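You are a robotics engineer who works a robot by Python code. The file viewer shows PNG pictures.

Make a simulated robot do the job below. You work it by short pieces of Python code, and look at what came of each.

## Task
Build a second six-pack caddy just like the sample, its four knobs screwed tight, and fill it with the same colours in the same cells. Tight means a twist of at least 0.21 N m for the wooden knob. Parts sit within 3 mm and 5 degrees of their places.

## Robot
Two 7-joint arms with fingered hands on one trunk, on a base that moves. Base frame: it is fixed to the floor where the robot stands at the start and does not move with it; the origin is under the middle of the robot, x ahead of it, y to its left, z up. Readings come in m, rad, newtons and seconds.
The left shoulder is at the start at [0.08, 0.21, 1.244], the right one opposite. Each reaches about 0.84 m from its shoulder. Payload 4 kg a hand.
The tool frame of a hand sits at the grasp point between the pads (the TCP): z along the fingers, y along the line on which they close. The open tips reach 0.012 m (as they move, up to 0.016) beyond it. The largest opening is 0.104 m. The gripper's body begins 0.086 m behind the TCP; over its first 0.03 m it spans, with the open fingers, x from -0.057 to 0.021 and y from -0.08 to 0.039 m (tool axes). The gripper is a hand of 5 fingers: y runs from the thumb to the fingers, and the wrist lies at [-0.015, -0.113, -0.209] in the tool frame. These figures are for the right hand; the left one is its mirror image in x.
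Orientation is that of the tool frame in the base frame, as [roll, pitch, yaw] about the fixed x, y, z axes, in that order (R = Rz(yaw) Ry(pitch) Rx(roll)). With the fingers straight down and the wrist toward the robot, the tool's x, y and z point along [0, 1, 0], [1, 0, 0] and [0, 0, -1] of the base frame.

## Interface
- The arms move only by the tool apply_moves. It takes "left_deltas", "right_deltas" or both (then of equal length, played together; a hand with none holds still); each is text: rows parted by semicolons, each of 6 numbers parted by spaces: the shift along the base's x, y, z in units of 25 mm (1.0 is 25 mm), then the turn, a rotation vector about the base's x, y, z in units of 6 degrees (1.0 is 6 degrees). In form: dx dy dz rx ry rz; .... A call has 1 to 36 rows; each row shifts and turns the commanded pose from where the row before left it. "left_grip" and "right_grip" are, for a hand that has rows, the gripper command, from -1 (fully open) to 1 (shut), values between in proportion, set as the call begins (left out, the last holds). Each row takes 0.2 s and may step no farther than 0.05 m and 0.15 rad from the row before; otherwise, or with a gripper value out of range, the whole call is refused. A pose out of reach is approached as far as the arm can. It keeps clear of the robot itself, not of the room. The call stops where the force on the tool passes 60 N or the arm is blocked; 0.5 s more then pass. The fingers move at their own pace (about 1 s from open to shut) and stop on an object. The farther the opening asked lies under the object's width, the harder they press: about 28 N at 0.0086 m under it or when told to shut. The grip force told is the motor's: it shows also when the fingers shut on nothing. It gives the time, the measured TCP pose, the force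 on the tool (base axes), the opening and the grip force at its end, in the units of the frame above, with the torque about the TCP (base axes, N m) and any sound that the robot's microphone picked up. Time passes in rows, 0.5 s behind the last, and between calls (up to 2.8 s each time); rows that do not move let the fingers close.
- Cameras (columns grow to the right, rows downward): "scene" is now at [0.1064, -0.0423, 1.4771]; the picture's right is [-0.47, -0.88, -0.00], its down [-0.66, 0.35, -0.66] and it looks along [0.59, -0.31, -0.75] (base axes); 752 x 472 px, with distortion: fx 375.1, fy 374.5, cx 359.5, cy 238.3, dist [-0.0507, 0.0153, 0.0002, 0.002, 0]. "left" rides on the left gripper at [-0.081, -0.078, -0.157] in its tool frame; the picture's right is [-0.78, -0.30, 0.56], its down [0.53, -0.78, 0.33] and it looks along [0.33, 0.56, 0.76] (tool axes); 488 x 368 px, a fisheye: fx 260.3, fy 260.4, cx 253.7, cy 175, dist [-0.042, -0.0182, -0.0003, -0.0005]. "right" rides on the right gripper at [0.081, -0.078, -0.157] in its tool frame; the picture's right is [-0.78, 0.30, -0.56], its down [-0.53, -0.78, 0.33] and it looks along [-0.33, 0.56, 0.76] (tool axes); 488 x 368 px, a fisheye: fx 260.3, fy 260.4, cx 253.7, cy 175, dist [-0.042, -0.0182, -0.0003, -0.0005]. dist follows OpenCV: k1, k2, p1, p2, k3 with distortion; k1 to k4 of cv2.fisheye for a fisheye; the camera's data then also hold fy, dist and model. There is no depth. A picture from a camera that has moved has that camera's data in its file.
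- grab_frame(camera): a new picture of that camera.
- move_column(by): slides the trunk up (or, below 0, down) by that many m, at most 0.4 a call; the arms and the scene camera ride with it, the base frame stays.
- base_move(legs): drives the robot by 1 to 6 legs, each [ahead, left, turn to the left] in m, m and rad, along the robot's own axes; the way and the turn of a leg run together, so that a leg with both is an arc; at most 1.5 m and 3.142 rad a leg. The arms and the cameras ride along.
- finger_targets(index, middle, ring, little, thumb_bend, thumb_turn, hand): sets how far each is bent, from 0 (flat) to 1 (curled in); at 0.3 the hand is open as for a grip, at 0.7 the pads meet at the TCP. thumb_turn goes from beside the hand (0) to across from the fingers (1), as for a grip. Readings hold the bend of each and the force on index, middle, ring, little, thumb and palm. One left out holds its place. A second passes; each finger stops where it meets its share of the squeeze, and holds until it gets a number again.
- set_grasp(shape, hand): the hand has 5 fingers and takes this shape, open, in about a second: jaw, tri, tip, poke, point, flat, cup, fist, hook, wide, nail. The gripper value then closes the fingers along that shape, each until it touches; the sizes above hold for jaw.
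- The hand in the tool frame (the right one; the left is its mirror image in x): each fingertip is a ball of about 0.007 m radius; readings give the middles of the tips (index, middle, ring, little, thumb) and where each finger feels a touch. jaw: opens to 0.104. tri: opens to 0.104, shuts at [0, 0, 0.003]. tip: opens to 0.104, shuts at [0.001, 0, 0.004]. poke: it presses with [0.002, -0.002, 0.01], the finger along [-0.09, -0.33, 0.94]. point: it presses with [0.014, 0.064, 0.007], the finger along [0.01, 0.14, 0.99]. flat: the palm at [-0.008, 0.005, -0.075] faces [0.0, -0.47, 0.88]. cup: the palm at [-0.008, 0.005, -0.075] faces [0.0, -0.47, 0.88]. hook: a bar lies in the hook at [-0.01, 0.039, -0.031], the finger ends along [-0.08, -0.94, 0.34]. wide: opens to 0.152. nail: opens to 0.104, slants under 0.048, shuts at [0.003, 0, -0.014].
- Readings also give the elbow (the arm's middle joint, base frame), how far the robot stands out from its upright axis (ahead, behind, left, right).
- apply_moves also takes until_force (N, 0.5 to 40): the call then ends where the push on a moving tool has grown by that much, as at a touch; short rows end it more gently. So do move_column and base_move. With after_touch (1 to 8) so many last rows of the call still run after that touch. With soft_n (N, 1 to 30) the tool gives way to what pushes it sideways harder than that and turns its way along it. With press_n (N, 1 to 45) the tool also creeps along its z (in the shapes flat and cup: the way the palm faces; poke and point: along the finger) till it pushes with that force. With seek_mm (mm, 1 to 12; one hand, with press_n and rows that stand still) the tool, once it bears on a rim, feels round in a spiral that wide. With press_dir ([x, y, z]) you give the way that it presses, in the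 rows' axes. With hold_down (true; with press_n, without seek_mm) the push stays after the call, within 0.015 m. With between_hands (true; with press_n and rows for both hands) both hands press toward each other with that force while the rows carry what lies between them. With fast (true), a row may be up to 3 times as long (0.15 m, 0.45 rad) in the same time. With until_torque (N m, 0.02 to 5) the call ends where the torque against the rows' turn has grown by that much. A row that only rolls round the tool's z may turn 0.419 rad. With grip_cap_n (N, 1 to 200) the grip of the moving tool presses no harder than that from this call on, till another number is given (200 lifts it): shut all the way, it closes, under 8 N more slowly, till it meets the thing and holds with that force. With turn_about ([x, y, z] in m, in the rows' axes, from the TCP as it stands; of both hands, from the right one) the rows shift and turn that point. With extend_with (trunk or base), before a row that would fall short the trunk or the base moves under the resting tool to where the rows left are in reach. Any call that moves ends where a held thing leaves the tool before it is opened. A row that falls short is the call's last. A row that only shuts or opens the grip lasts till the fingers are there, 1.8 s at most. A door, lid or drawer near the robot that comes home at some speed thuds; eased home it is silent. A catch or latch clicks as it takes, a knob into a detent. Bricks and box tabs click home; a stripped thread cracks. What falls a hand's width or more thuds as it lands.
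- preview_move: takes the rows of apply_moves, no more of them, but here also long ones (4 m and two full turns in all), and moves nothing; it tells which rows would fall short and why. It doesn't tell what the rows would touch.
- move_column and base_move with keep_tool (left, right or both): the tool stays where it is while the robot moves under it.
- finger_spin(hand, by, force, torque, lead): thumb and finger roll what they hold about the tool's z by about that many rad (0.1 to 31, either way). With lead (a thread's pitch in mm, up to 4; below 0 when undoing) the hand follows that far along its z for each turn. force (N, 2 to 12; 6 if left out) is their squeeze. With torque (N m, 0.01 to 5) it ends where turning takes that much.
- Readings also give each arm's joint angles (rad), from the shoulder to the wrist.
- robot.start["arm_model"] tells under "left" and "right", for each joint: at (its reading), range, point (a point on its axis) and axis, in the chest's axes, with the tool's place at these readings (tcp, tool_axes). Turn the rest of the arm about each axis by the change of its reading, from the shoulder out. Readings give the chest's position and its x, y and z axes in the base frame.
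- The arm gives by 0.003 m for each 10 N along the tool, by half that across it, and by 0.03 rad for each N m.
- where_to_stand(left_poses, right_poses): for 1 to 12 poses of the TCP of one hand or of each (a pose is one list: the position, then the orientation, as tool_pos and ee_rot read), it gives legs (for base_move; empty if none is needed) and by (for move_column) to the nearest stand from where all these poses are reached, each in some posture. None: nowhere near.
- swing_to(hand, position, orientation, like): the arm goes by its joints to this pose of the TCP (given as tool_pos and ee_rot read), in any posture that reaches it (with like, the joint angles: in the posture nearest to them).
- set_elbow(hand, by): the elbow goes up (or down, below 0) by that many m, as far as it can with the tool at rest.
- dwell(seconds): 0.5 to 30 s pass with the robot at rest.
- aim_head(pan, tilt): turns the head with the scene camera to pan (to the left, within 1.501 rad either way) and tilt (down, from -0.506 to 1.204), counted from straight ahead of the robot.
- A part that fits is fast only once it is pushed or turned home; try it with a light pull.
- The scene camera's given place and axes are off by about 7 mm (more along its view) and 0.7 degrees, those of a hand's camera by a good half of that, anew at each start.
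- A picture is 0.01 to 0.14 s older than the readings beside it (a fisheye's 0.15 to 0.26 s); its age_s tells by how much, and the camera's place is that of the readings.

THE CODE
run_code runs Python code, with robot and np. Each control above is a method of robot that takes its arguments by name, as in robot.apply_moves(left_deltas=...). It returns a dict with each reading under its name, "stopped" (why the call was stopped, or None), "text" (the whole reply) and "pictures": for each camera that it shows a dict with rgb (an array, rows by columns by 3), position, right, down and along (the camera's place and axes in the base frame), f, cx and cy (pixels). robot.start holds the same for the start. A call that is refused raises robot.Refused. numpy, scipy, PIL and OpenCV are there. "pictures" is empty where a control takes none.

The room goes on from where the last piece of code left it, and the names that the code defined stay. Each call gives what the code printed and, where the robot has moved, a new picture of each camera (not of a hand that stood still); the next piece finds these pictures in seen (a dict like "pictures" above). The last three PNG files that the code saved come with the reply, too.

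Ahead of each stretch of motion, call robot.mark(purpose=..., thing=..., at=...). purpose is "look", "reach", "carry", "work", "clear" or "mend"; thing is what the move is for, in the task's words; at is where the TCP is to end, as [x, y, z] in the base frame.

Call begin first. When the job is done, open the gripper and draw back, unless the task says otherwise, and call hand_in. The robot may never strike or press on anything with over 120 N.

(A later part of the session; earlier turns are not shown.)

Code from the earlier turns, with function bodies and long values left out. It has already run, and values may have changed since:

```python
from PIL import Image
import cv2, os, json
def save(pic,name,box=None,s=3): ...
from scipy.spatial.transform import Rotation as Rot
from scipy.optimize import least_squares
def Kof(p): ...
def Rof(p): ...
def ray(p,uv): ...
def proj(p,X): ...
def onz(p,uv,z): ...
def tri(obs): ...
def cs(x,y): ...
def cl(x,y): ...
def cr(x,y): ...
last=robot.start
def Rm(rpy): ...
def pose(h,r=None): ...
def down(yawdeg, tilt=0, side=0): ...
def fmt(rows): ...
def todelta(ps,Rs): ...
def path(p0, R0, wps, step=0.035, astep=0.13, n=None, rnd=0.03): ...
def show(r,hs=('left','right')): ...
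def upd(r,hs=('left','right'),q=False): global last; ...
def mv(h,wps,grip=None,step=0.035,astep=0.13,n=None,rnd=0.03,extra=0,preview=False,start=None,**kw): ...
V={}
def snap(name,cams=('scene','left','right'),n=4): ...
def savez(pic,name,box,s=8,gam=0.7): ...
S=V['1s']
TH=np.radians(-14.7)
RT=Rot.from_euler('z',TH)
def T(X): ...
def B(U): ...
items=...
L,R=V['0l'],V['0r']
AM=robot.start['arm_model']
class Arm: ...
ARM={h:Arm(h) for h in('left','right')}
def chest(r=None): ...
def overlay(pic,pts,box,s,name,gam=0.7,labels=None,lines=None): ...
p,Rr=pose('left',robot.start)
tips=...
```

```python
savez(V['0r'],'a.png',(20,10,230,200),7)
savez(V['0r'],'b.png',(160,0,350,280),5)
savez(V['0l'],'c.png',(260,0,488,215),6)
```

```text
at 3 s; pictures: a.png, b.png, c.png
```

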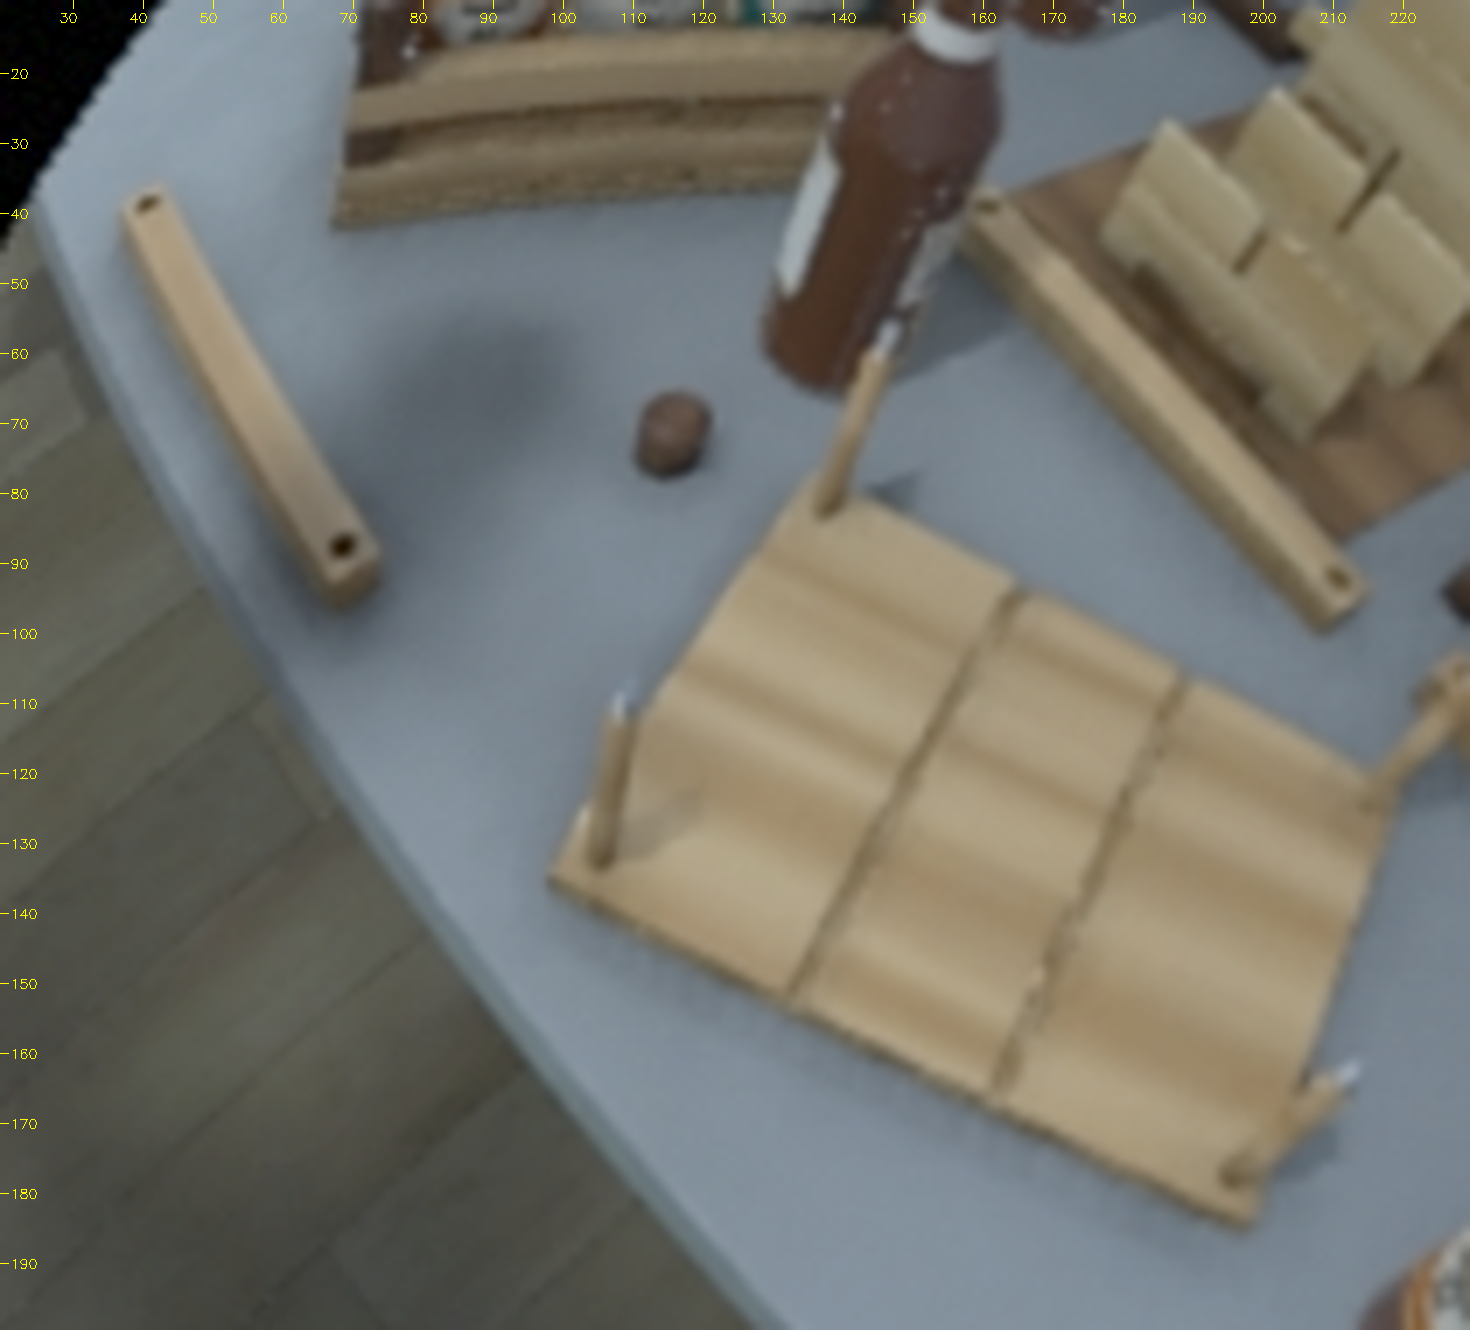

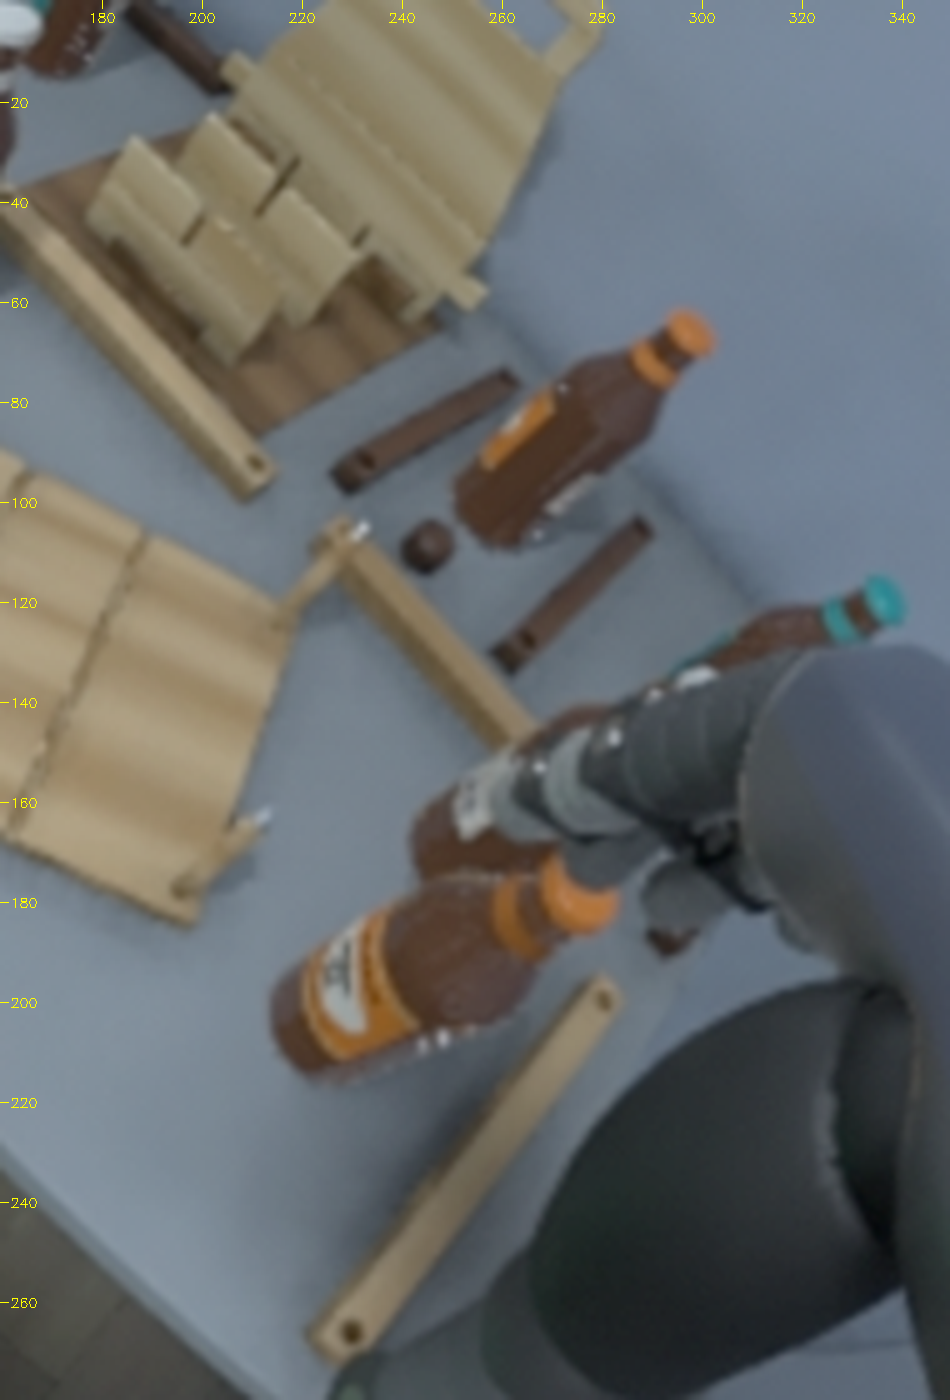

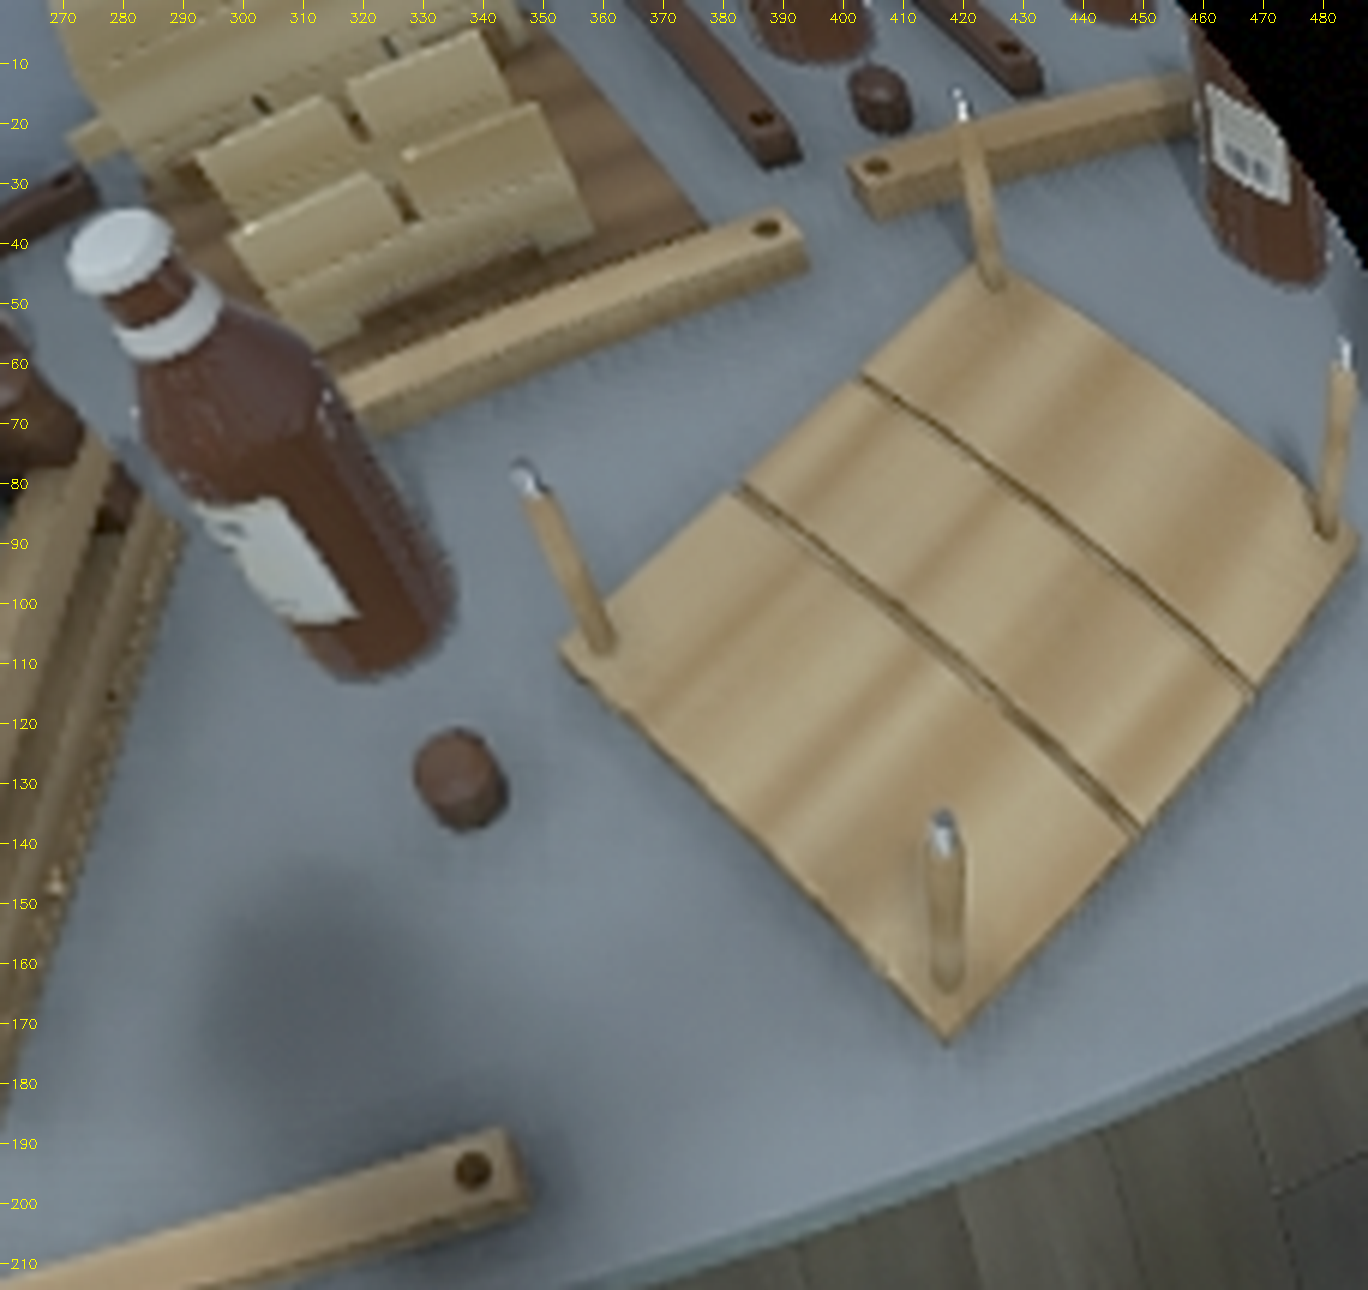

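```python
def blob(p,uv,r=4,it=3):
    g=p['rgb'].astype(float).mean(2); uv=np.array(uv,float)
    for _ in range(it):
        x0,y0=int(round(uv[0])),int(round(uv[1])); R_=int(np.ceil(r))+1
        ys,xs=np.mgrid[max(0,y0-R_):min(g.shape[0],y0+R_+1),max(0,x0-R_):min(g.shape[1],x0+R_+1)]
        w=g[ys,xs]; m=np.hypot(xs-uv[0],ys-uv[1])<=r
        lo=w[m].min(); hi=np.percentile(w[m],75); th=lo+0.6*(hi-lo)
        ww=np.clip(th-w,0,(th-lo)*0.6)*m
        uv=np.array([(ww*xs).sum(),(ww*ys).sum()])/ww.sum()
    return uv
OBS=[]  # (view, point, uv, sigma)
def add(v,d,r=None,sig=0.5):
    for k,uv in d.items():
        u=blob(V[v],uv,r) if r else np.array(uv,float)
        if r and np.linalg.norm(u-uv)>1.5: print('moved',v,k,uv,u)
        OBS[:]=[o for o in OBS if not(o[0]==v and o[1]==k)]
        OBS.append((v,k,u,0.25 if r else sig))
add('1s',{'LR2r':(349.4,196.8),'LR3l':(371.4,190),'LR4f':(518.4,263.7),'DR2f':(356.4,179.3),'DR2b':(346.8,145.8),'DR3f':(405,172.3),'DR3b':(389.5,140.4),'DR1r':(239.1,156.2),'LR1r':(273.5,314.8)},3)
add('0s',{'LR1l':(155.5,337.5),'LR1r':(273.5,314.8),'LR2r':(349.4,196.8),'LR4f':(518.4,263.7),'DR2f':(356.4,179.3)},3)
add('0r',{'LR1l':(40.8,38.5),'LR1r':(68.6,87.3),'LR2l':(160.7,38.9),'LR2r':(210.6,92),'DR2f':(232.6,91.5),'DR3f':(264.6,127.2),'LR4f':(229.7,265.8),'LR4b':(280,199.5)},2.5)
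add('0r',{'DR2b':(260.8,75.2),'DR3b':(287.3,105)},sig=0.7)
add('0l',{'LR1r':(338.2,194.5)},4.5)
add('0l',{'LR2r':(387.4,37.6),'LR3l':(405.4,27.2),'DR2f':(386.3,19),'DR3f':(427.7,7.3),'DR1r':(270.2,29.6)},3)
add('1l',{'LR1l':(336.2,129.3),'LR1r':(426.2,66.4)},4)
add('1l',{'LR2l':(339.8,7)},2.5)
add('1s',{'bO1':(375.5,104.5),'bT1':(442.3,102.3),'bW1':(452.5,143.2),'bO2':(477.5,177),'bW2':(258.2,177.5),'bT2':(193.2,126.3),'tA':(345,270.8),'tB':(301.5,222.6),'tC':(384.3,181.6),'tD':(431.8,219.6),'k1':(280.8,263),'k2':(377.8,176)},sig=0.7)
add('0r',{'bO1':(298.3,65.5),'bT1':(337.5,119),'tA':(108.3,109),'tB':(147.4,55.6),'tC':(232.6,104.6),'tD':(213.3,161.7),'k1':(116.3,69.7),'k2':(246.3,107.3)},sig=0.7)
add('0l',{'bW2':(279,39.6),'tA':(416.5,136),'tB':(346.3,77.2),'tC':(419,14.6),'tD':(483.7,56.3),'k1':(334.7,127),'k2':(405.3,13.5),'bT2':(214.6,20.5)},sig=0.7)
add('1l',{'k1':(392.8,30)},sig=0.7)
MOUNT={c:np.zeros(6) for c in('scene','left','right')}; VOFF={}; PT={}; STAND={}; VSTAND={}
def corr(p,m=None,vo=None,st=None):
    m=MOUNT[p['cam']] if m is None else m
    R0=Rof(p); q=dict(p)
    if vo is not None: m=m+vo
    pos=p['position']+R0@m[:3]; R1=R0@cv2.Rodrigues(m[3:].copy())[0]
    if st is not None:
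        Rz=cv2.Rodrigues(np.array([0,0,st[2]]))[0]; c=np.array([0.6,-0.3,0]); pos=Rz@(pos-c)+c+np.r_[st[:2],0]; R1=Rz@R1
    q['position']=pos;q['right'],q['down'],q['along']=R1.T
    return q
def C(v): return corr(V[v],None,VOFF.get(v))
CONS=[]
def BA(verbose=True):
    views=sorted({o[0] for o in OBS}); pts=sorted({o[1] for o in OBS}); cams=list(MOUNT)
    stands=sorted({VSTAND.get(v,0) for v in views}); free=stands[:-1]
    for k in pts:
        if k not in PT:
            ob=[(C(o[0]),o[2]) for o in OBS if o[1]==k]
            PT[k]=tri(ob)[0] if len({tuple(np.round(o[0]['position'],2)) for o in ob})>1 else onz(*ob[0],1.005 if k[0]=='b' else 0.835)
    x0=np.r_[np.concatenate([MOUNT[c] for c in cams]),np.concatenate([VOFF.get(v,np.zeros(6)) for v in views]),np.concatenate([PT[k] for k in pts]),np.zeros(3*len(free))]
    byv={v:[o for o in OBS if o[0]==v] for v in views}
    def un(x):
        m={c:x[6*i:6*i+6] for i,c in enumerate(cams)};o=18
        vo={v:x[o+6*i:o+6*i+6] for i,v in enumerate(views)};o+=6*len(views)
        P={k:x[o+3*i:o+3*i+3] for i,k in enumerate(pts)};o+=3*len(pts)
        st={s:x[o+3*i:o+3*i+3] for i,s in enumerate(free)}
        return m,vo,P,st
    def f(x,rep=False):
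        m,vo,P,st=un(x);res=[]
        for v in views:
            q=corr(V[v],m[V[v]['cam']],vo[v],st.get(VSTAND.get(v,0))); ob=byv[v]
            e=proj(q,np.array([P[o[1]] for o in ob]))-np.array([o[2] for o in ob])
            res.append((e/np.array([o[3] for o in ob])[:,None]).ravel())
            if rep: print(v,'rms %.2f'%np.sqrt((e**2).mean()),[(o[1],np.round(ee,1).tolist()) for o,ee in zip(ob,e) if np.linalg.norm(ee)>3*o[3]],'voff',np.round(vo[v]*1000,1))
            res.append(vo[v]/(np.r_[[0.0008]*3,[0.0015]*3] if V[v]['cam']=='scene' else np.r_[[0.0005]*3,[0.002]*3]))
        for c in cams: res.append(m[c]/(np.r_[.004,.004,.007,[.008]*3] if c=='scene' else np.r_[.0025,.0025,.004,[.005]*3]))
        for s in free: res.append(st[s]/np.array([.01,.01,.01]))
        for c in CONS: res.append(np.atleast_1d(c(P)))
        return np.concatenate(res)
    r=least_squares(f,x0,loss='soft_l1',f_scale=2.5,x_scale=0.001,max_nfev=30)
    m,vo,P,st=un(r.x); MOUNT.update(m);VOFF.update(vo);PT.update(P);STAND.update(st)
    if verbose:
        f(r.x,True)
        for c in cams: print(c,np.round(m[c]*1000,1))
        print('stands',st)
    return r
def samez(keys,s): 
    def c(P):
        z=np.array([P[k][2] for k in keys if k in P]); return (z-z.mean())/s
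    return c
def samed(pairs,s):
    def c(P):
        d=np.array([np.linalg.norm(P[a]-P[b]) for a,b in pairs if a in P and b in P]); return (d-d.mean())/s
    return c
HOLES=['LR1l','LR1r','LR2l','LR2r','LR3l','LR3r','LR4f','LR4b','DR1l','DR1r','DR2f','DR2b','DR3f','DR3b','DR4f','DR4b']
CONS[:]=[samez(HOLES,0.0002),samez(['tA','tB','tC','tD'],0.0002),samez(['bO1','bO2','bT1','bT2','bW1','bW2'],0.0003),samez(['k1','k2','k3','k4'],0.0003),
 samed([('LR1l','LR1r'),('LR2l','LR2r'),('LR3l','LR3r'),('LR4f','LR4b'),('tA','tD'),('tB','tC')],0.0002),samed([('DR1l','DR1r'),('DR2f','DR2b'),('DR3f','DR3b'),('DR4f','DR4b'),('tA','tB'),('tD','tC')],0.0002),samed([('tA','tC'),('tB','tD')],0.0002)]
BA()
for k in sorted(PT): print(k,PT[k],T(PT[k]))
print(np.linalg.norm(PT['tA']-PT['tD']),np.linalg.norm(PT['tA']-PT['tB']))
```

```text
0l rms 2.14 [('LR3l', [3.5, 10.1]), ('DR1r', [-0.4, -0.9]), ('bT2', [2.1, 1.6])] voff [ 0.1  0.1 -0.3  2.1 -1.1 -0.8]
0r rms 0.69 [('bT1', [2.9, -0.1])] voff [ 0.  -0.  -0.1  1.7  1.5 -2.4]
0s rms 0.12 [] voff [-0.1 -0.2  0.1  0.8  0.5  0.6]
1l rms 0.47 [] voff [-0.3  0.1  0.3 -1.6 -1.4  1.4]
1s rms 2.02 [('LR3l', [-1.6, 10.2]), ('DR1r', [-0.2, -1.1]), ('bT1', [-0.7, -3.0]), ('bW1', [-0.9, 4.7]), ('bO2', [-0.9, 3.9])] voff [ 0.1  0.8 -0.4  1.9 -0.4  0.6]
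scene [ 2.2  4.  -2.2  7.4  1.1  3.9]
left [-2.6  3.1  3.1  0.3 -4.6  1.5]
right [ 0.   0.  -3.9  3.2  2.7 -4.7]
stands {}
DR1r [ 1.0793 -0.1623  0.8248] [1.0852 0.1169 0.8248]
DR2b [ 0.9517 -0.4559  0.8379] [ 1.0362 -0.1995  0.8379]
DR2f [ 0.7992 -0.4078  0.8379] [ 0.8765 -0.1916  0.8379]
DR3b [ 0.9163 -0.5819  0.8379] [ 1.034  -0.3303  0.8379]
DR3f [ 0.7625 -0.5379  0.8379] [ 0.8741 -0.3268  0.8379]
LR1l [0.5712 0.1433 0.8379] [0.5162 0.2836 0.8379]
LR1r [ 0.5119 -0.0711  0.8379] [0.5131 0.0611 0.8379]
LR2l [ 0.804  -0.1442  0.838 ] [0.8142 0.0646 0.838 ]
LR2r [ 0.7452 -0.3588  0.838 ] [ 0.8118 -0.158   0.838 ]
LR3l [ 0.6968 -0.3894  0.852 ] [ 0.7728 -0.1998  0.852 ]
LR4b [ 0.5889 -0.6517  0.8379] [ 0.735  -0.4809  0.8379]
LR4f [ 0.3779 -0.5811  0.8379] [ 0.5129 -0.4662  0.8379]
bO1 [ 0.8735 -0.4988  0.9939] [ 0.9715 -0.2608  0.9939]
bO2 [ 0.5091 -0.5281  0.994 ] [ 0.6265 -0.3817  0.994 ]
bT1 [ 0.8164 -0.6713  0.9937] [ 0.96   -0.4422  0.9937]
bT2 [ 0.9912 -0.0646  0.994 ] [0.9751 0.189  0.994 ]
bW1 [ 0.6253 -0.5552  0.994 ] [ 0.7458 -0.3784  0.994 ]
bW2 [ 0.7365 -0.1446  0.9937] [0.749  0.047  0.9937]
k1 [ 0.6264 -0.1285  0.8398] [0.6385 0.0346 0.8398]
k2 [ 0.779  -0.462   0.8399] [ 0.8707 -0.2492  0.8399]
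tA [ 0.4832 -0.2159  0.9204] [ 0.5222 -0.0862  0.9204]
tB [ 0.6414 -0.1924  0.9204] [ 0.6692 -0.0233  0.9204]
tC [ 0.6725 -0.4127  0.9204] [ 0.7552 -0.2285  0.9204]
tD [ 0.5143 -0.4362  0.9205] [ 0.6082 -0.2915  0.9205]
0.22248362126308915 0.15992950014672716
at 3 s; pictures: none, as the robot has not moved
```

```python
def BA(verbose=True,iters=6):
    views=sorted({o[0] for o in OBS}); pts=sorted({o[1] for o in OBS}); cams=list(MOUNT)
    stands=sorted({VSTAND.get(v,0) for v in views}); free=stands[:-1]
    for k in pts:
        if k not in PT:
            ob=[(C(o[0]),o[2]) for o in OBS if o[1]==k]
            PT[k]=tri(ob)[0] if len({tuple(np.round(o[0]['position'],2)) for o in ob})>1 else onz(*ob[0],1.005 if k[0]=='b' else 0.835)
    x=np.r_[np.concatenate([MOUNT[c] for c in cams]),np.concatenate([VOFF.get(v,np.zeros(6)) for v in views]),np.concatenate([PT[k] for k in pts]),np.zeros(3*len(free))]
    byv={v:[o for o in OBS if o[0]==v] for v in views}
    oP=18+6*len(views); oS=oP+3*len(pts); pi={k:oP+3*i for i,k in enumerate(pts)}
    def rv(x,i,v):
        ci=cams.index(V[v]['cam']); s=VSTAND.get(v,0); st=x[oS+3*free.index(s):oS+3*free.index(s)+3] if s in free else None
        q=corr(V[v],x[6*ci:6*ci+6],x[18+6*i:24+6*i],st); ob=byv[v]
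        return proj(q,np.array([x[pi[o[1]]:pi[o[1]]+3] for o in ob]))-np.array([o[2] for o in ob])
    def rc(x):
        P={k:x[pi[k]:pi[k]+3] for k in pts}; return np.concatenate([np.atleast_1d(c(P)) for c in CONS])
    pr=np.concatenate([np.r_[.004,.004,.007,[.008]*3] if c=='scene' else np.r_[.0025,.0025,.004,[.005]*3] for c in cams]+[np.r_[[0.0008]*3,[0.0015]*3] if V[v]['cam']=='scene' else np.r_[[0.0005]*3,[0.002]*3] for v in views]+[np.full(3*len(pts),1e3),np.full(3*len(free),.01)])
    n=len(x)
    for it in range(iters):
        H=np.diag(1/pr**2); g=x/pr**2; g[oP:oS]=0
        for i,v in enumerate(views):
            e=rv(x,i,v); sg=np.array([o[3] for o in byv[v]]); w=1/sg
            if it>1: w=w/np.sqrt(np.maximum(1,np.linalg.norm(e,axis=1)/sg/2.5))
            ci=cams.index(V[v]['cam']); s=VSTAND.get(v,0)
            J=np.zeros((e.size,n))
            for k in range(6):
                y=x.copy();y[6*ci+k]+=1e-6; J[:,6*ci+k]=J[:,18+6*i+k]=((rv(y,i,v)-e)*w[:,None]).ravel()/1e-6
            for k in range(3):
                y=x.copy();y[oP+k:oS:3]+=1e-6; d=(rv(y,i,v)-e)*w[:,None]/1e-6
                for j,o in enumerate(byv[v]): J[2*j:2*j+2,pi[o[1]]+k]=d[j]
                if s in free:
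                    y=x.copy();jj=oS+3*free.index(s)+k;y[jj]+=1e-6; J[:,jj]=((rv(y,i,v)-e)*w[:,None]).ravel()/1e-6
            H+=J.T@J; g=g+J.T@(e*w[:,None]).ravel()
        e=rc(x); J=np.zeros((len(e),n))
        for k in range(oP,oS):
            y=x.copy();y[k]+=1e-6;J[:,k]=(rc(y)-e)/1e-6
        H+=J.T@J; g=g+J.T@e
        x=x-np.linalg.solve(H,g)
    global COV; Cv=np.linalg.inv(H); COV={k:np.sqrt(np.diag(Cv)[pi[k]:pi[k]+3]) for k in pts}
    for i,c in enumerate(cams): MOUNT[c]=x[6*i:6*i+6]
    for i,v in enumerate(views): VOFF[v]=x[18+6*i:24+6*i]
    for k in pts: PT[k]=x[pi[k]:pi[k]+3]
    for i,s in enumerate(free): STAND[s]=x[oS+3*i:oS+3*i+3]
    if verbose:
        for i,v in enumerate(views):
            e=rv(x,i,v); print(v,'rms %.2f'%np.sqrt((e**2).mean()),[(o[1],np.round(ee,1).tolist()) for o,ee in zip(byv[v],e) if np.linalg.norm(ee)>3*o[3]],'voff',np.round(VOFF[v]*1000,1))
        for i,c in enumerate(cams): print(c,np.round(MOUNT[c]*1000,1),'+-',np.round(np.sqrt(np.diag(Cv)[6*i:6*i+6])*1000,1))
        print('stands',STAND)
BA()
for k in sorted(PT): print(k,PT[k],T(PT[k]),np.round(COV[k]*1000,1))
print(np.linalg.norm(PT['tA']-PT['tD']),np.linalg.norm(PT['tA']-PT['tB']))
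S=C('1s');L=C('0l');R=C('0r')
print('DR4',T(onz(S,[(459,152),(472,173)],0.838)),T(onz(R,(293.5,190.5),0.818)))
print('k3',T(onz(S,(363.5,143),0.84)),'k4',T(onz(S,(424,143.5),0.84)))
print('wall line',T(onz(S,[(345,138),(420,130),(225,152),(100,176)],0.818)))
for n,(a,b,c) in {'d1TR':((321.3,170.3),(348.6,16.3),(216.5,56.5)),'d1TL':((267.6,178.2),(297.7,38.6),(186.3,26.6)),'d2TR':((317.2,155.2),(338.6,3.8),(231.5,51)),'d2TL':((265.8,162.8),(292,25),(201.8,22)),'d1BR':((323,192.5),(358,38),(205.7,72.5))}.items():
    X,e=tri([(S,a),(L,b),(R,c)]); print(n,T(X),e)
for n,(a,c) in {'tabRtop':((332,137.8),(257,57.5)),'tabRbot':((332.5,144.3),(253.3,61.5)),'tabLtop':((244.5,149.5),(206.7,10)),'hBR':((325.5,157),(242,64.3))}.items():
    X,e=tri([(S,a),(R,c)]); print(n,T(X),e)
```

```text
0l rms 0.19 [] voff [ 0.   0.2 -0.1  0.1 -0.2 -0.8]
0r rms 0.36 [] voff [ 0.1 -0.  -0.   0.1 -0.1 -1.4]
0s rms 0.07 [] voff [-0.  -0.1 -0.   0.   0.2  0.4]
1l rms 0.14 [] voff [-0.  -0.1  0.2 -0.5 -0.1  1.2]
1s rms 0.17 [] voff [ 0.   0.1  0.1  0.1  0.  -0.3]
scene [0.5 0.7 0.9 1.8 6.1 2. ] +- [2.4 2.1 2.8 2.5 3.1 2.6]
left [-0.7  1.7  3.5 -2.9 -2.   2.9] +- [1.9 1.9 2.5 2.8 3.  2.7]
right [ 1.4 -0.6 -1.7  0.5 -0.7 -8.7] +- [2.  2.  2.5 3.3 2.8 2.9]
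stands {}
DR1r [ 1.0403 -0.1609  0.8377] [1.0471 0.1084 0.8377] [4.3 2.6 3. ]
DR2b [ 0.9406 -0.4541  0.8377] [ 1.025  -0.2006  0.8377] [3.7 2.9 3. ]
DR2f [ 0.7927 -0.4073  0.8377] [ 0.8701 -0.1928  0.8377] [3.1 2.5 3. ]
DR3b [ 0.906  -0.5788  0.8377] [ 1.0232 -0.3299  0.8377] [3.7 3.3 3. ]
DR3f [ 0.7566 -0.5365  0.8377] [ 0.868  -0.327   0.8377] [3.1 2.9 3. ]
LR1l [0.5683 0.1404 0.8377] [0.5141 0.28   0.8377] [2.4 2.1 3. ]
LR1r [ 0.5093 -0.0732  0.8377] [0.5112 0.0585 0.8377] [2.2 1.9 3. ]
LR2l [ 0.7987 -0.1454  0.8377] [0.8095 0.062  0.8377] [3.  2.2 3. ]
LR2r [ 0.7399 -0.359   0.8377] [ 0.8068 -0.1595  0.8377] [2.8 2.3 3. ]
LR3l [ 0.7367 -0.4202  0.8377] [ 0.8192 -0.2195  0.8377] [2.9 2.6 3. ]
LR4b [ 0.5865 -0.6506  0.8377] [ 0.7324 -0.4805  0.8377] [2.6 3.2 3. ]
LR4f [ 0.376  -0.5817  0.8377] [ 0.5113 -0.4672  0.8377] [2.5 3.  3. ]
bO1 [ 0.8456 -0.4889  1.0055] [ 0.942  -0.2583  1.0055] [6.2 3.7 4. ]
bO2 [ 0.5059 -0.5255  1.0055] [ 0.6227 -0.3799  1.0055] [4.  4.5 4. ]
bT1 [ 0.7775 -0.6442  1.0055] [ 0.9155 -0.4258  1.0055] [5.9 4.9 4. ]
bT2 [ 0.9651 -0.0678  1.0055] [0.9507 0.1793 1.0055] [7.5 2.6 4. ]
bW1 [ 0.6222 -0.5542  1.0055] [ 0.7425 -0.3781  1.0055] [4.8 4.8 4. ]
bW2 [ 0.7094 -0.1433  1.0055] [0.7226 0.0414 1.0055] [5.1 2.2 4. ]
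k1 [ 0.6261 -0.1307  0.8348] [0.6388 0.0324 0.8348] [2.9 2.1 3.7]
k2 [ 0.7796 -0.4646  0.8348] [ 0.872  -0.2515  0.8348] [4.  3.1 3.7]
tA [ 0.482  -0.217   0.9197] [ 0.5212 -0.0876  0.9197] [2.3 1.9 3. ]
tB [ 0.6355 -0.1943  0.9197] [ 0.664  -0.0267  0.9197] [2.7 2.  3. ]
tC [ 0.6678 -0.4135  0.9197] [ 0.7508 -0.2305  0.9197] [2.8 2.3 3. ]
tD [ 0.5143 -0.4361  0.9197] [ 0.6081 -0.2913  0.9197] [2.4 2.3 3. ]
0.22150038701880204 0.15521426142612588
DR4 [[ 0.921  -0.5087  0.838 ]
 [ 0.8232 -0.5034  0.838 ]] [ 0.8062 -0.5072  0.818 ]
k3 [ 1.0252 -0.251   0.84  ] k4 [ 0.9816 -0.4237  0.84  ]
wall line [[ 1.0965 -0.2101  0.818 ]
 [ 1.0853 -0.4518  0.818 ]
 [ 1.1115  0.1536  0.818 ]
 [ 1.0841  0.5036  0.818 ]]
d1TR [ 0.8513 -0.0991  0.899 ] [[-0.1, 0.1], [0.1, -0.0], [0.0, -0.0]]
d1TL [0.8582 0.0318 0.8947] [[0.2, -0.1], [-0.1, 0.2], [0.0, -0.0]]
d2TR [ 0.9244 -0.1008  0.8934] [[0.0, -0.2], [0.3, 0.4], [0.1, -0.2]]
d2TL [0.9249 0.0316 0.8933] [[0.2, -0.4], [-0.1, 0.3], [-0.1, 0.1]]
d1BR [ 0.8577 -0.099   0.8237] [[-0.2, -0.7], [0.1, 0.1], [-0.4, 0.4]]
tabRtop [ 1.0028 -0.1546  0.8876] [[-0.0, -0.2], [-0.1, 0.1]]
tabRbot [ 1.0023 -0.1549  0.8672] [[-0.0, -0.3], [-0.2, 0.2]]
tabLtop [1.0105 0.0851 0.8828] [[0.0, 0.3], [0.2, -0.1]]
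hBR [ 1.0071 -0.133   0.8244] [[-0.1, -0.4], [-0.3, 0.2]]
at 3 s; pictures: none, as the robot has not moved
```

```python
p,Rr=pose('right',V['1s']['state'])
def ontool(pic,uv,p,Rr,axis,val):
    o=Rr.inv().apply(pic['position']-p); d=Rr.inv().apply(ray(pic,uv)); return o+d*(val-o[axis])/d[axis]
for n,uv,x in [('iMCP',(531,121),0.014),('iPIP',(508.5,144.5),0.014),('iDIP',(500,156),0.013),('itip',(498,162),0.006),('mPIP',(509.8,130),-0.004),('thIP',(566,197.5),0.009),('thtip',(569,211),0),('thMCP',(573,172),0),('thbase',(572,142),0),('palmtop',(560,104),-0.02),('palmbot',(600,138),0.005),('fltop',(648,58),-0.015),('flbot',(680,120),-0.015),('camc',(612,106),0.085)]:
    print(n,ontool(S,uv,p,Rr,0,x))
```

```text
iMCP [ 0.014   0.0288 -0.0813]
iPIP [ 0.014   0.0483 -0.0363]
iDIP [ 0.013   0.056  -0.0127]
itip [0.006  0.0613 0.0033]
mPIP [-0.004   0.0672 -0.0425]
thIP [ 0.009  -0.0511 -0.0198]
thtip [ 0.     -0.0585  0.0005]
thMCP [ 0.     -0.0397 -0.047 ]
thbase [ 0.     -0.0222 -0.0779]
palmtop [-0.02    0.0227 -0.0981]
palmbot [ 0.005  -0.0508 -0.1014]
fltop [-0.015  -0.0454 -0.1786]
flbot [-0.015  -0.099  -0.1428]
camc [ 0.085  -0.0835 -0.1733]
at 3 s; pictures: none, as the robot has not moved
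```

```python
ZT=0.818
def seg(a,b,ra,rb,n): return [np.r_[np.array(a)*(1-t)+np.array(b)*t,ra*(1-t)+rb*t] for t in np.linspace(0,1,n)]
def handsph(h,g,shape='jaw'):
    f=g/0.104; S_=[]
    for i,(x,dz,xm) in enumerate([(0.006,0,0.012),(-0.011,0,-0.008),(-0.028,-0.004,-0.028),(-0.043,-0.018,-0.047)]):
        curled=(shape=='tri' and i>1) or (shape=='tip' and i>0)
        m=np.array([xm,0.027,-0.075])
        if curled:
            pip=np.array([x,0.015,-0.03+min(0,dz/2)]); S_+=seg(m,pip,0.011,0.009,4)+seg(pip,[x,-0.015,-0.045],0.009,0.008,3)
        else:
            tip=np.array([x,g/2+0.007,0.004+dz]); pip=np.array([(x+xm)/2,0.032+0.028*f,-0.033+dz/2]); S_+=seg(m,pip,0.011,0.009,4)+seg(pip,tip,0.009,0.0075,5)
    S_+=seg([0,-0.025,-0.078],[0,-0.025-0.017*f,-0.045],0.017,0.012,3)+seg([0,-0.025-0.017*f,-0.045],[0,-g/2-0.007,0.002],0.012,0.008,5)
    for x in(0.006,-0.018,-0.042): S_+=seg([x,0.018,-0.083],[x*0.7-0.005,-0.035,-0.11],0.016,0.022,4)
    S_+=seg([-0.015,-0.048,-0.122],[-0.015,-0.085,-0.172],0.031,0.035,4)+[np.r_[-0.015,-0.113,-0.209,0.05]]
    S_+=[np.r_[0.086,-0.084,-0.168,0.02]]+seg([0.02,-0.075,-0.16],[0.07,-0.082,-0.168],0.008,0.008,3)
    S_=np.array(S_)
    if h=='left': S_[:,0]*=-1
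    return S_
def sbox(c,hs,yaw=0):
    c=np.array(c,float);hs=np.array(hs,float);M=Rot.from_euler('z',yaw).as_matrix()
    def f(X):
        q=np.abs((X-c)@M)-hs; return np.linalg.norm(np.maximum(q,0),axis=-1)+np.minimum(q.max(-1),0)
    return f
def srev(c,prof):
    prof=np.array(prof,float)
    def f(X):
        r=np.hypot(X[...,0]-c[0],X[...,1]-c[1]); z=X[...,2]-c[2]; d=np.full(r.shape,9.)
        for a,b in zip(prof[:-1],prof[1:]):
            e=b-a;t=np.clip(((r-a[0])*e[0]+(z-a[1])*e[1])/(e@e),0,1); d=np.minimum(d,np.hypot(r-a[0]-t*e[0],z-a[1]-t*e[1]))
        ins=(z<prof[-1,1])&(r<np.interp(z,prof[:-1,1],prof[:-1,0])); return np.where(ins,-d,d)
    return f
BPROF=[(0.030,0),(0.030,0.115),(0.016,0.155),(0.0145,0.188),(0,0.188)]
def sbottle(c,z=ZT): return srev([c[0],c[1],z],BPROF)
def scyl(c,r,z0,z1): return srev([c[0],c[1],z0],[(r,0),(r,z1-z0),(0,z1-z0)])
def srail(a,b,ztop=ZT+0.02):
    a=np.array(a[:2]);b=np.array(b[:2]);d=b-a; return sbox(np.r_[(a+b)/2,ztop-0.01],[np.linalg.norm(d)/2+0.01,0.01,0.01],np.arctan2(d[1],d[0]))
U={k:T(v) for k,v in PT.items()}
U.update({'LR3r':U['LR3l']+[0,-0.2215,0],'DR1l':U['DR1r']+[0,0.155,0],'DR4f':np.array([0.817,-0.497,.838]),'DR4b':np.array([0.972,-0.502,.838]),'k3':np.array([1.025,-0.251,.84]),'k4':np.array([0.982,-0.424,.84])})
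RAIL={'LR1':('LR1l','LR1r'),'LR2':('LR2l','LR2r'),'LR3':('LR3l','LR3r'),'LR4':('LR4f','LR4b'),'DR1':('DR1l','DR1r'),'DR2':('DR2f','DR2b'),'DR3':('DR3f','DR3b'),'DR4':('DR4f','DR4b')}
def shandle(c,yaw,z0):
    M=Rot.from_euler('z',yaw).as_matrix(); c=np.r_[c[:2],z0]
    def f(X):
        q=(X-c)@M; hw=np.interp(q[...,2],[0,0.09,0.19,0.25],[0.10,0.10,0.07,0.065])
        d=np.stack([np.abs(q[...,0])-0.003,np.abs(q[...,1])-hw,np.abs(q[...,2]-0.122)-0.122],-1)
        a=np.linalg.norm(np.maximum(d,0),axis=-1)+np.minimum(d.max(-1),0)
        d=np.abs(q-[0,0,0.053])-[0.003,0.12,0.01]; return np.minimum(a,np.linalg.norm(np.maximum(d,0),axis=-1)+np.minimum(d.max(-1),0))
    return f
def world():
    W={'wall':lambda X:1.095-X[...,0]}
    for k in('bO1','bO2','bT1','bT2','bW1','bW2'): W[k]=sbottle(U[k])
    for k in('k1','k2','k3','k4'): W[k]=scyl(U[k],0.012,ZT,ZT+0.02)
    for k in('tA','tB','tC','tD'): W[k]=scyl(U[k],0.005,ZT,0.92)
    for k,(a,b) in RAIL.items(): W[k]=srail(U[a],U[b])
    W['div1']=sbox([0.857,-0.034,0.859],[0.003,0.066,0.035]);W['div2']=sbox([0.926,-0.034,0.859],[0.003,0.066,0.035])
    W['handle']=shandle([1.008,-0.034],0,0.824)
    return W
for n,uv,z in [('knobNL',(103.5,251.5),.928),('knobNR',(171,268.5),.928),('knobFR',(228.5,191),.928),('hN',(117.5,177),1.065),('hF',(154.5,142),1.065)]: print(n,T(onz(S,uv,z)))
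print(T(tri([(S,(154.5,142)),(L,(172.5,48.5))])[0]),T(tri([(S,(117.5,177)),(L,(146.5,95))])[0]))
print('handle top',T(onz(S,[(256,78),(301,73)],1.065)))
def clear(W,h,p,Rr,g,shape='jaw',skip=(),up=(0,0.03,0.06,0.1,0.15),det=False):
    s=handsph(h,g,shape); X=p+Rr.apply(s[:,:3]); X=X[None]+np.array(up)[:,None,None]*np.array([0,0,1.])
    d={k:(f(X)-s[:,3]).min() for k,f in W.items() if k not in skip}
    if det: return sorted([(round(v*1000),k) for k,v in d.items()])[:4]
    k=min(d,key=d.get); return d[k],k
def search(name,skip=(),g=0.036,top=4,offs=None,shape='jaw'):
    W=world(); a,b=[U[k] for k in RAIL[name]]; e=(b-a)/np.linalg.norm(b-a); c=(a+b)/2; hl=np.linalg.norm(b-a)/2
    W={k:f for k,f in W.items() if f(c[None])[0]<0.35}
    out=[]
    for h in('left','right'):
        for sg in(1,-1):
            yaw=(np.degrees(np.arctan2(e[1],e[0]))+90*sg+180)%360-180
            if abs(yaw)>120: continue
            best=[]
            for off in (offs if offs is not None else np.arange(-hl+0.02,hl-0.019,0.01)):
                for side in(-20,-10,0,10,20):
                    for tl in (-10,0,10):
                        p=c+e*off; p[2]=ZT+0.016
                        d,k=clear(W,h,p,down(yaw,tl,side),g,shape,skip=(name,)+tuple(skip))
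                        best.append((round(min(d,0.015)*1000-abs(off)*30-abs(side)*0.1-abs(tl)*0.2,1),round(d*1000),k,h,round(yaw),np.round(p[:2],3).tolist(),side,tl))
            out+=sorted(best,reverse=True)[:top//2]
    print(name,skip); [print('  ',o) for o in out]
for n in('LR2','LR3','LR4'): search(n,top=2)
search('DR1',('handle','div1','div2'),top=2)
for n in('DR2','DR3','DR4'): search(n,('LR2','LR3','LR4','div1','div2'),top=2)
```

```text
knobNL [0.6699 0.3589 0.928 ]
knobNR [0.5959 0.2248 0.928 ]
knobFR [0.7916 0.118  0.928 ]
hN [0.7086 0.2776 1.065 ]
hF [0.8056 0.2262 1.065 ]
[0.7829 0.2181 1.0788] [0.6881 0.2671 1.0801]
handle top [[ 1.0313  0.0182  1.065 ]
 [ 1.0309 -0.0912  1.065 ]]
LR2 ()
   (np.float64(2.7), 9, 'div1', 'left', -1, [0.807, -0.138], 20, 10)
   (np.float64(12.3), 20, 'div1', 'right', -1, [0.807, -0.138], 0, 0)
LR3 ()
   (np.float64(9.4), 14, 'bW1', 'left', 0, [0.819, -0.42], 20, 0)
   (np.float64(6.5), 12, 'bW1', 'right', 0, [0.819, -0.38], 20, -10)
LR4 ()
   (np.float64(14.1), 16, 'bO2', 'left', 87, [0.591, -0.472], 0, 0)
   (np.float64(12.3), 20, 'bO2', 'left', -93, [0.531, -0.468], 0, 0)
   (np.float64(14.4), 15, 'bO2', 'right', 87, [0.641, -0.475], 0, 0)
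   (np.float64(11.8), 17, 'bO2', 'right', -93, [0.581, -0.471], 0, -10)
DR1 ('handle', 'div1', 'div2')
   (np.float64(-2.5), 3, 'wall', 'left', 0, [1.047, 0.143], 20, 10)
   (np.float64(-1.2), 3, 'wall', 'right', 0, [1.047, 0.233], -10, 10)
DR2 ('LR2', 'LR3', 'LR4', 'div1', 'div2')
   (np.float64(9.1), 14, 'bO1', 'left', 87, [0.9, -0.194], -10, 10)
   (np.float64(-4.1), 2, 'bO1', 'left', -93, [0.89, -0.194], 20, 10)
   (np.float64(10.1), 14, 'k2', 'right', 87, [0.89, -0.194], -20, 0)
   (np.float64(6.6), 11, 'k2', 'right', -93, [0.89, -0.194], 10, 10)
DR3 ('LR2', 'LR3', 'LR4', 'div1', 'div2')
   (np.float64(10.3), 16, 'bO1', 'left', 89, [0.888, -0.327], -10, -10)
   (np.float64(11.3), 17, 'bT1', 'left', -91, [0.888, -0.327], 20, 0)
   (np.float64(7.7), 11, 'bT1', 'right', 89, [0.998, -0.329], 0, -10)
   (np.float64(9.3), 19, 'bO1', 'right', -91, [0.888, -0.327], 20, 10)
DR4 ('LR2', 'LR3', 'LR4', 'div1', 'div2')
   (np.float64(13.9), 18, 'bT1', 'left', 88, [0.857, -0.498], 0, 0)
   (np.float64(11.3), 16, 'bT1', 'left', -92, [0.837, -0.498], 0, -10)
   (np.float64(11.3), 19, 'bT1', 'right', 88, [0.837, -0.498], -20, 0)
   (np.float64(6.6), 11, 'bT1', 'right', -92, [0.907, -0.5], 20, -10)
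at 3 s; pictures: none, as the robot has not moved
```

```python
def tp(u,v,z): return B(np.array([u,v,z]))
def td(yaw,tilt=0,side=0): return RT*down(yaw,tilt,side)
def gv(g): return float(np.clip(1-2*g/0.104,-1,1))
def shandle(c,yaw,z0):
    M=Rot.from_euler('z',yaw).as_matrix(); c=np.r_[c[:2],z0]
    def f(X):
        q=(X-c)@M; hw=np.interp(q[...,2],[0,0.09,0.19,0.26],[0.10,0.10,0.07,0.062])
        d=np.stack([np.abs(q[...,0])-0.003,np.abs(q[...,1])-hw,np.abs(q[...,2]-0.129)-0.129],-1)
        a=np.linalg.norm(np.maximum(d,0),axis=-1)+np.minimum(d.max(-1),0)
        d=np.abs(q-[0,0,0.053])-[0.003,0.12,0.01]; return np.minimum(a,np.linalg.norm(np.maximum(d,0),axis=-1)+np.minimum(d.max(-1),0))
    return f
W=world()
sa=np.radians(-28.9); sc=np.array([0.731,0.238])
W['sample']=sbox([*sc,0.874],[0.123,0.09,0.056],sa); W['sampleB']=sbox([*sc,0.92],[0.083,0.05,0.098],sa); W['sampleH']=shandle(sc,sa+np.pi/2,0.824)
def sweep(h,wps,g,shape='tri',skip=(),start=None,held=None,**kw):
    p0,R0=start or pose(h); ps,Rs=path(p0,R0,wps,step=0.012,astep=0.045,**kw); s=handsph(h,g,shape)
    X=np.array([T(p+r.apply(s[:,:3])) for p,r in zip(ps,Rs)])
    out=sorted([(round(float((f(X)-s[:,3]).min()*1000)),k,int((f(X)-s[:,3]).min(1).argmin())) for k,f in W.items() if k not in skip])[:4]
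    print('hand clear',out,'of',len(ps))
    if held is not None:
        X=np.array([T(p+r.apply(held[:,:3])) for p,r in zip(ps,Rs)])
        print('held clear',sorted([(round(float((f(X)-held[:,3]).min()*1000)),k,int((f(X)-held[:,3]).min(1).argmin())) for k,f in W.items() if k not in skip])[:4])
c=(PT['LR1l']+PT['LR1r'])/2; e=PT['LR1l']-PT['LR1r']; yaw=np.degrees(np.arctan2(e[1],e[0]))-90; print(c,yaw)
hov=np.r_[c[:2],0.885]
wps=[(np.r_[c[0]-0.02,c[1]+0.03,0.96],down(yaw)),(hov,down(yaw))]
sweep('left',wps,0.06); mv('left',wps,preview=True)
robot.mark(purpose='reach',thing='long rail',at=[float(c[0]),float(c[1]),0.835])
upd(robot.set_grasp(shape='tri',hand='left'),('left',)); print(last['left_fingertips'])
mv('left',wps,grip=gv(0.04)); print(last['left_fingertips'],last['left_elbow'],last['left_joint angles'],last['chest position'])
snap('2',('scene','left'))
save(V['2l'],'a.png',None,3); savez(V['2s'],'b.png',(100,200,360,400),5)
```

```text
[0.5388 0.0336 0.8377] -15.450228413030104
hand clear [(34, 'sample', 31), (43, 'LR1', 33), (83, 'sampleB', 33), (118, 'sampleH', 33)] of 34
11 every row is in reach
left fingertips at the last pose, as now bent (base frame): [[0.592, 0.012, 0.882], [0.598, 0.028, 0.881], [0.603, 0.045, 0.885], [0.604, 0.06, 0.904], [0.481, 0.049, 0.882]]
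t 4.2 stopped: None
  left pos [0.4199 0.2701 1.062 ] rot [-3.141  0.001  1.305] F [0.3, -0.4, -0.3] T [0.02, 0.01, -0.01] gap 0.1023 gf 0.1 ff [0.1, 0.0, 0.1, 0.0, 0.1, 0.0]
[[-0.0077, 0.0582, 0.0025], [0.0091, 0.0592, 0.004], [0.0255, -0.0076, -0.0496], [0.0353, -0.0088, -0.0545], [-0.0007, -0.0587, 0.0021]]
t 6.9 stopped: None
  left pos [0.5373 0.0334 0.8839] rot [-3.139  0.001  1.305] F [-0.5, -0.4, 0.5] T [0.02, -0.03, -0.01] gap 0.041 gf 0.0 ff [0.0, 0.0, 0.0, 0.0, 0.1, 0.0]
[[-0.0083, 0.0272, 0.0043], [0.0083, 0.0276, 0.0034], [0.0249, -0.0067, -0.0552], [0.0364, -0.0079, -0.0611], [0.0003, -0.0271, 0.0032]] [0.1569, -0.0441, 1.1005] [-1.199, 1.068, 1.62, 1.538, -0.634, -1.011, -0.771] [0.002, -0.0019, 1.245]
at 7 s; pictures: scene, left, a.png, b.png
```

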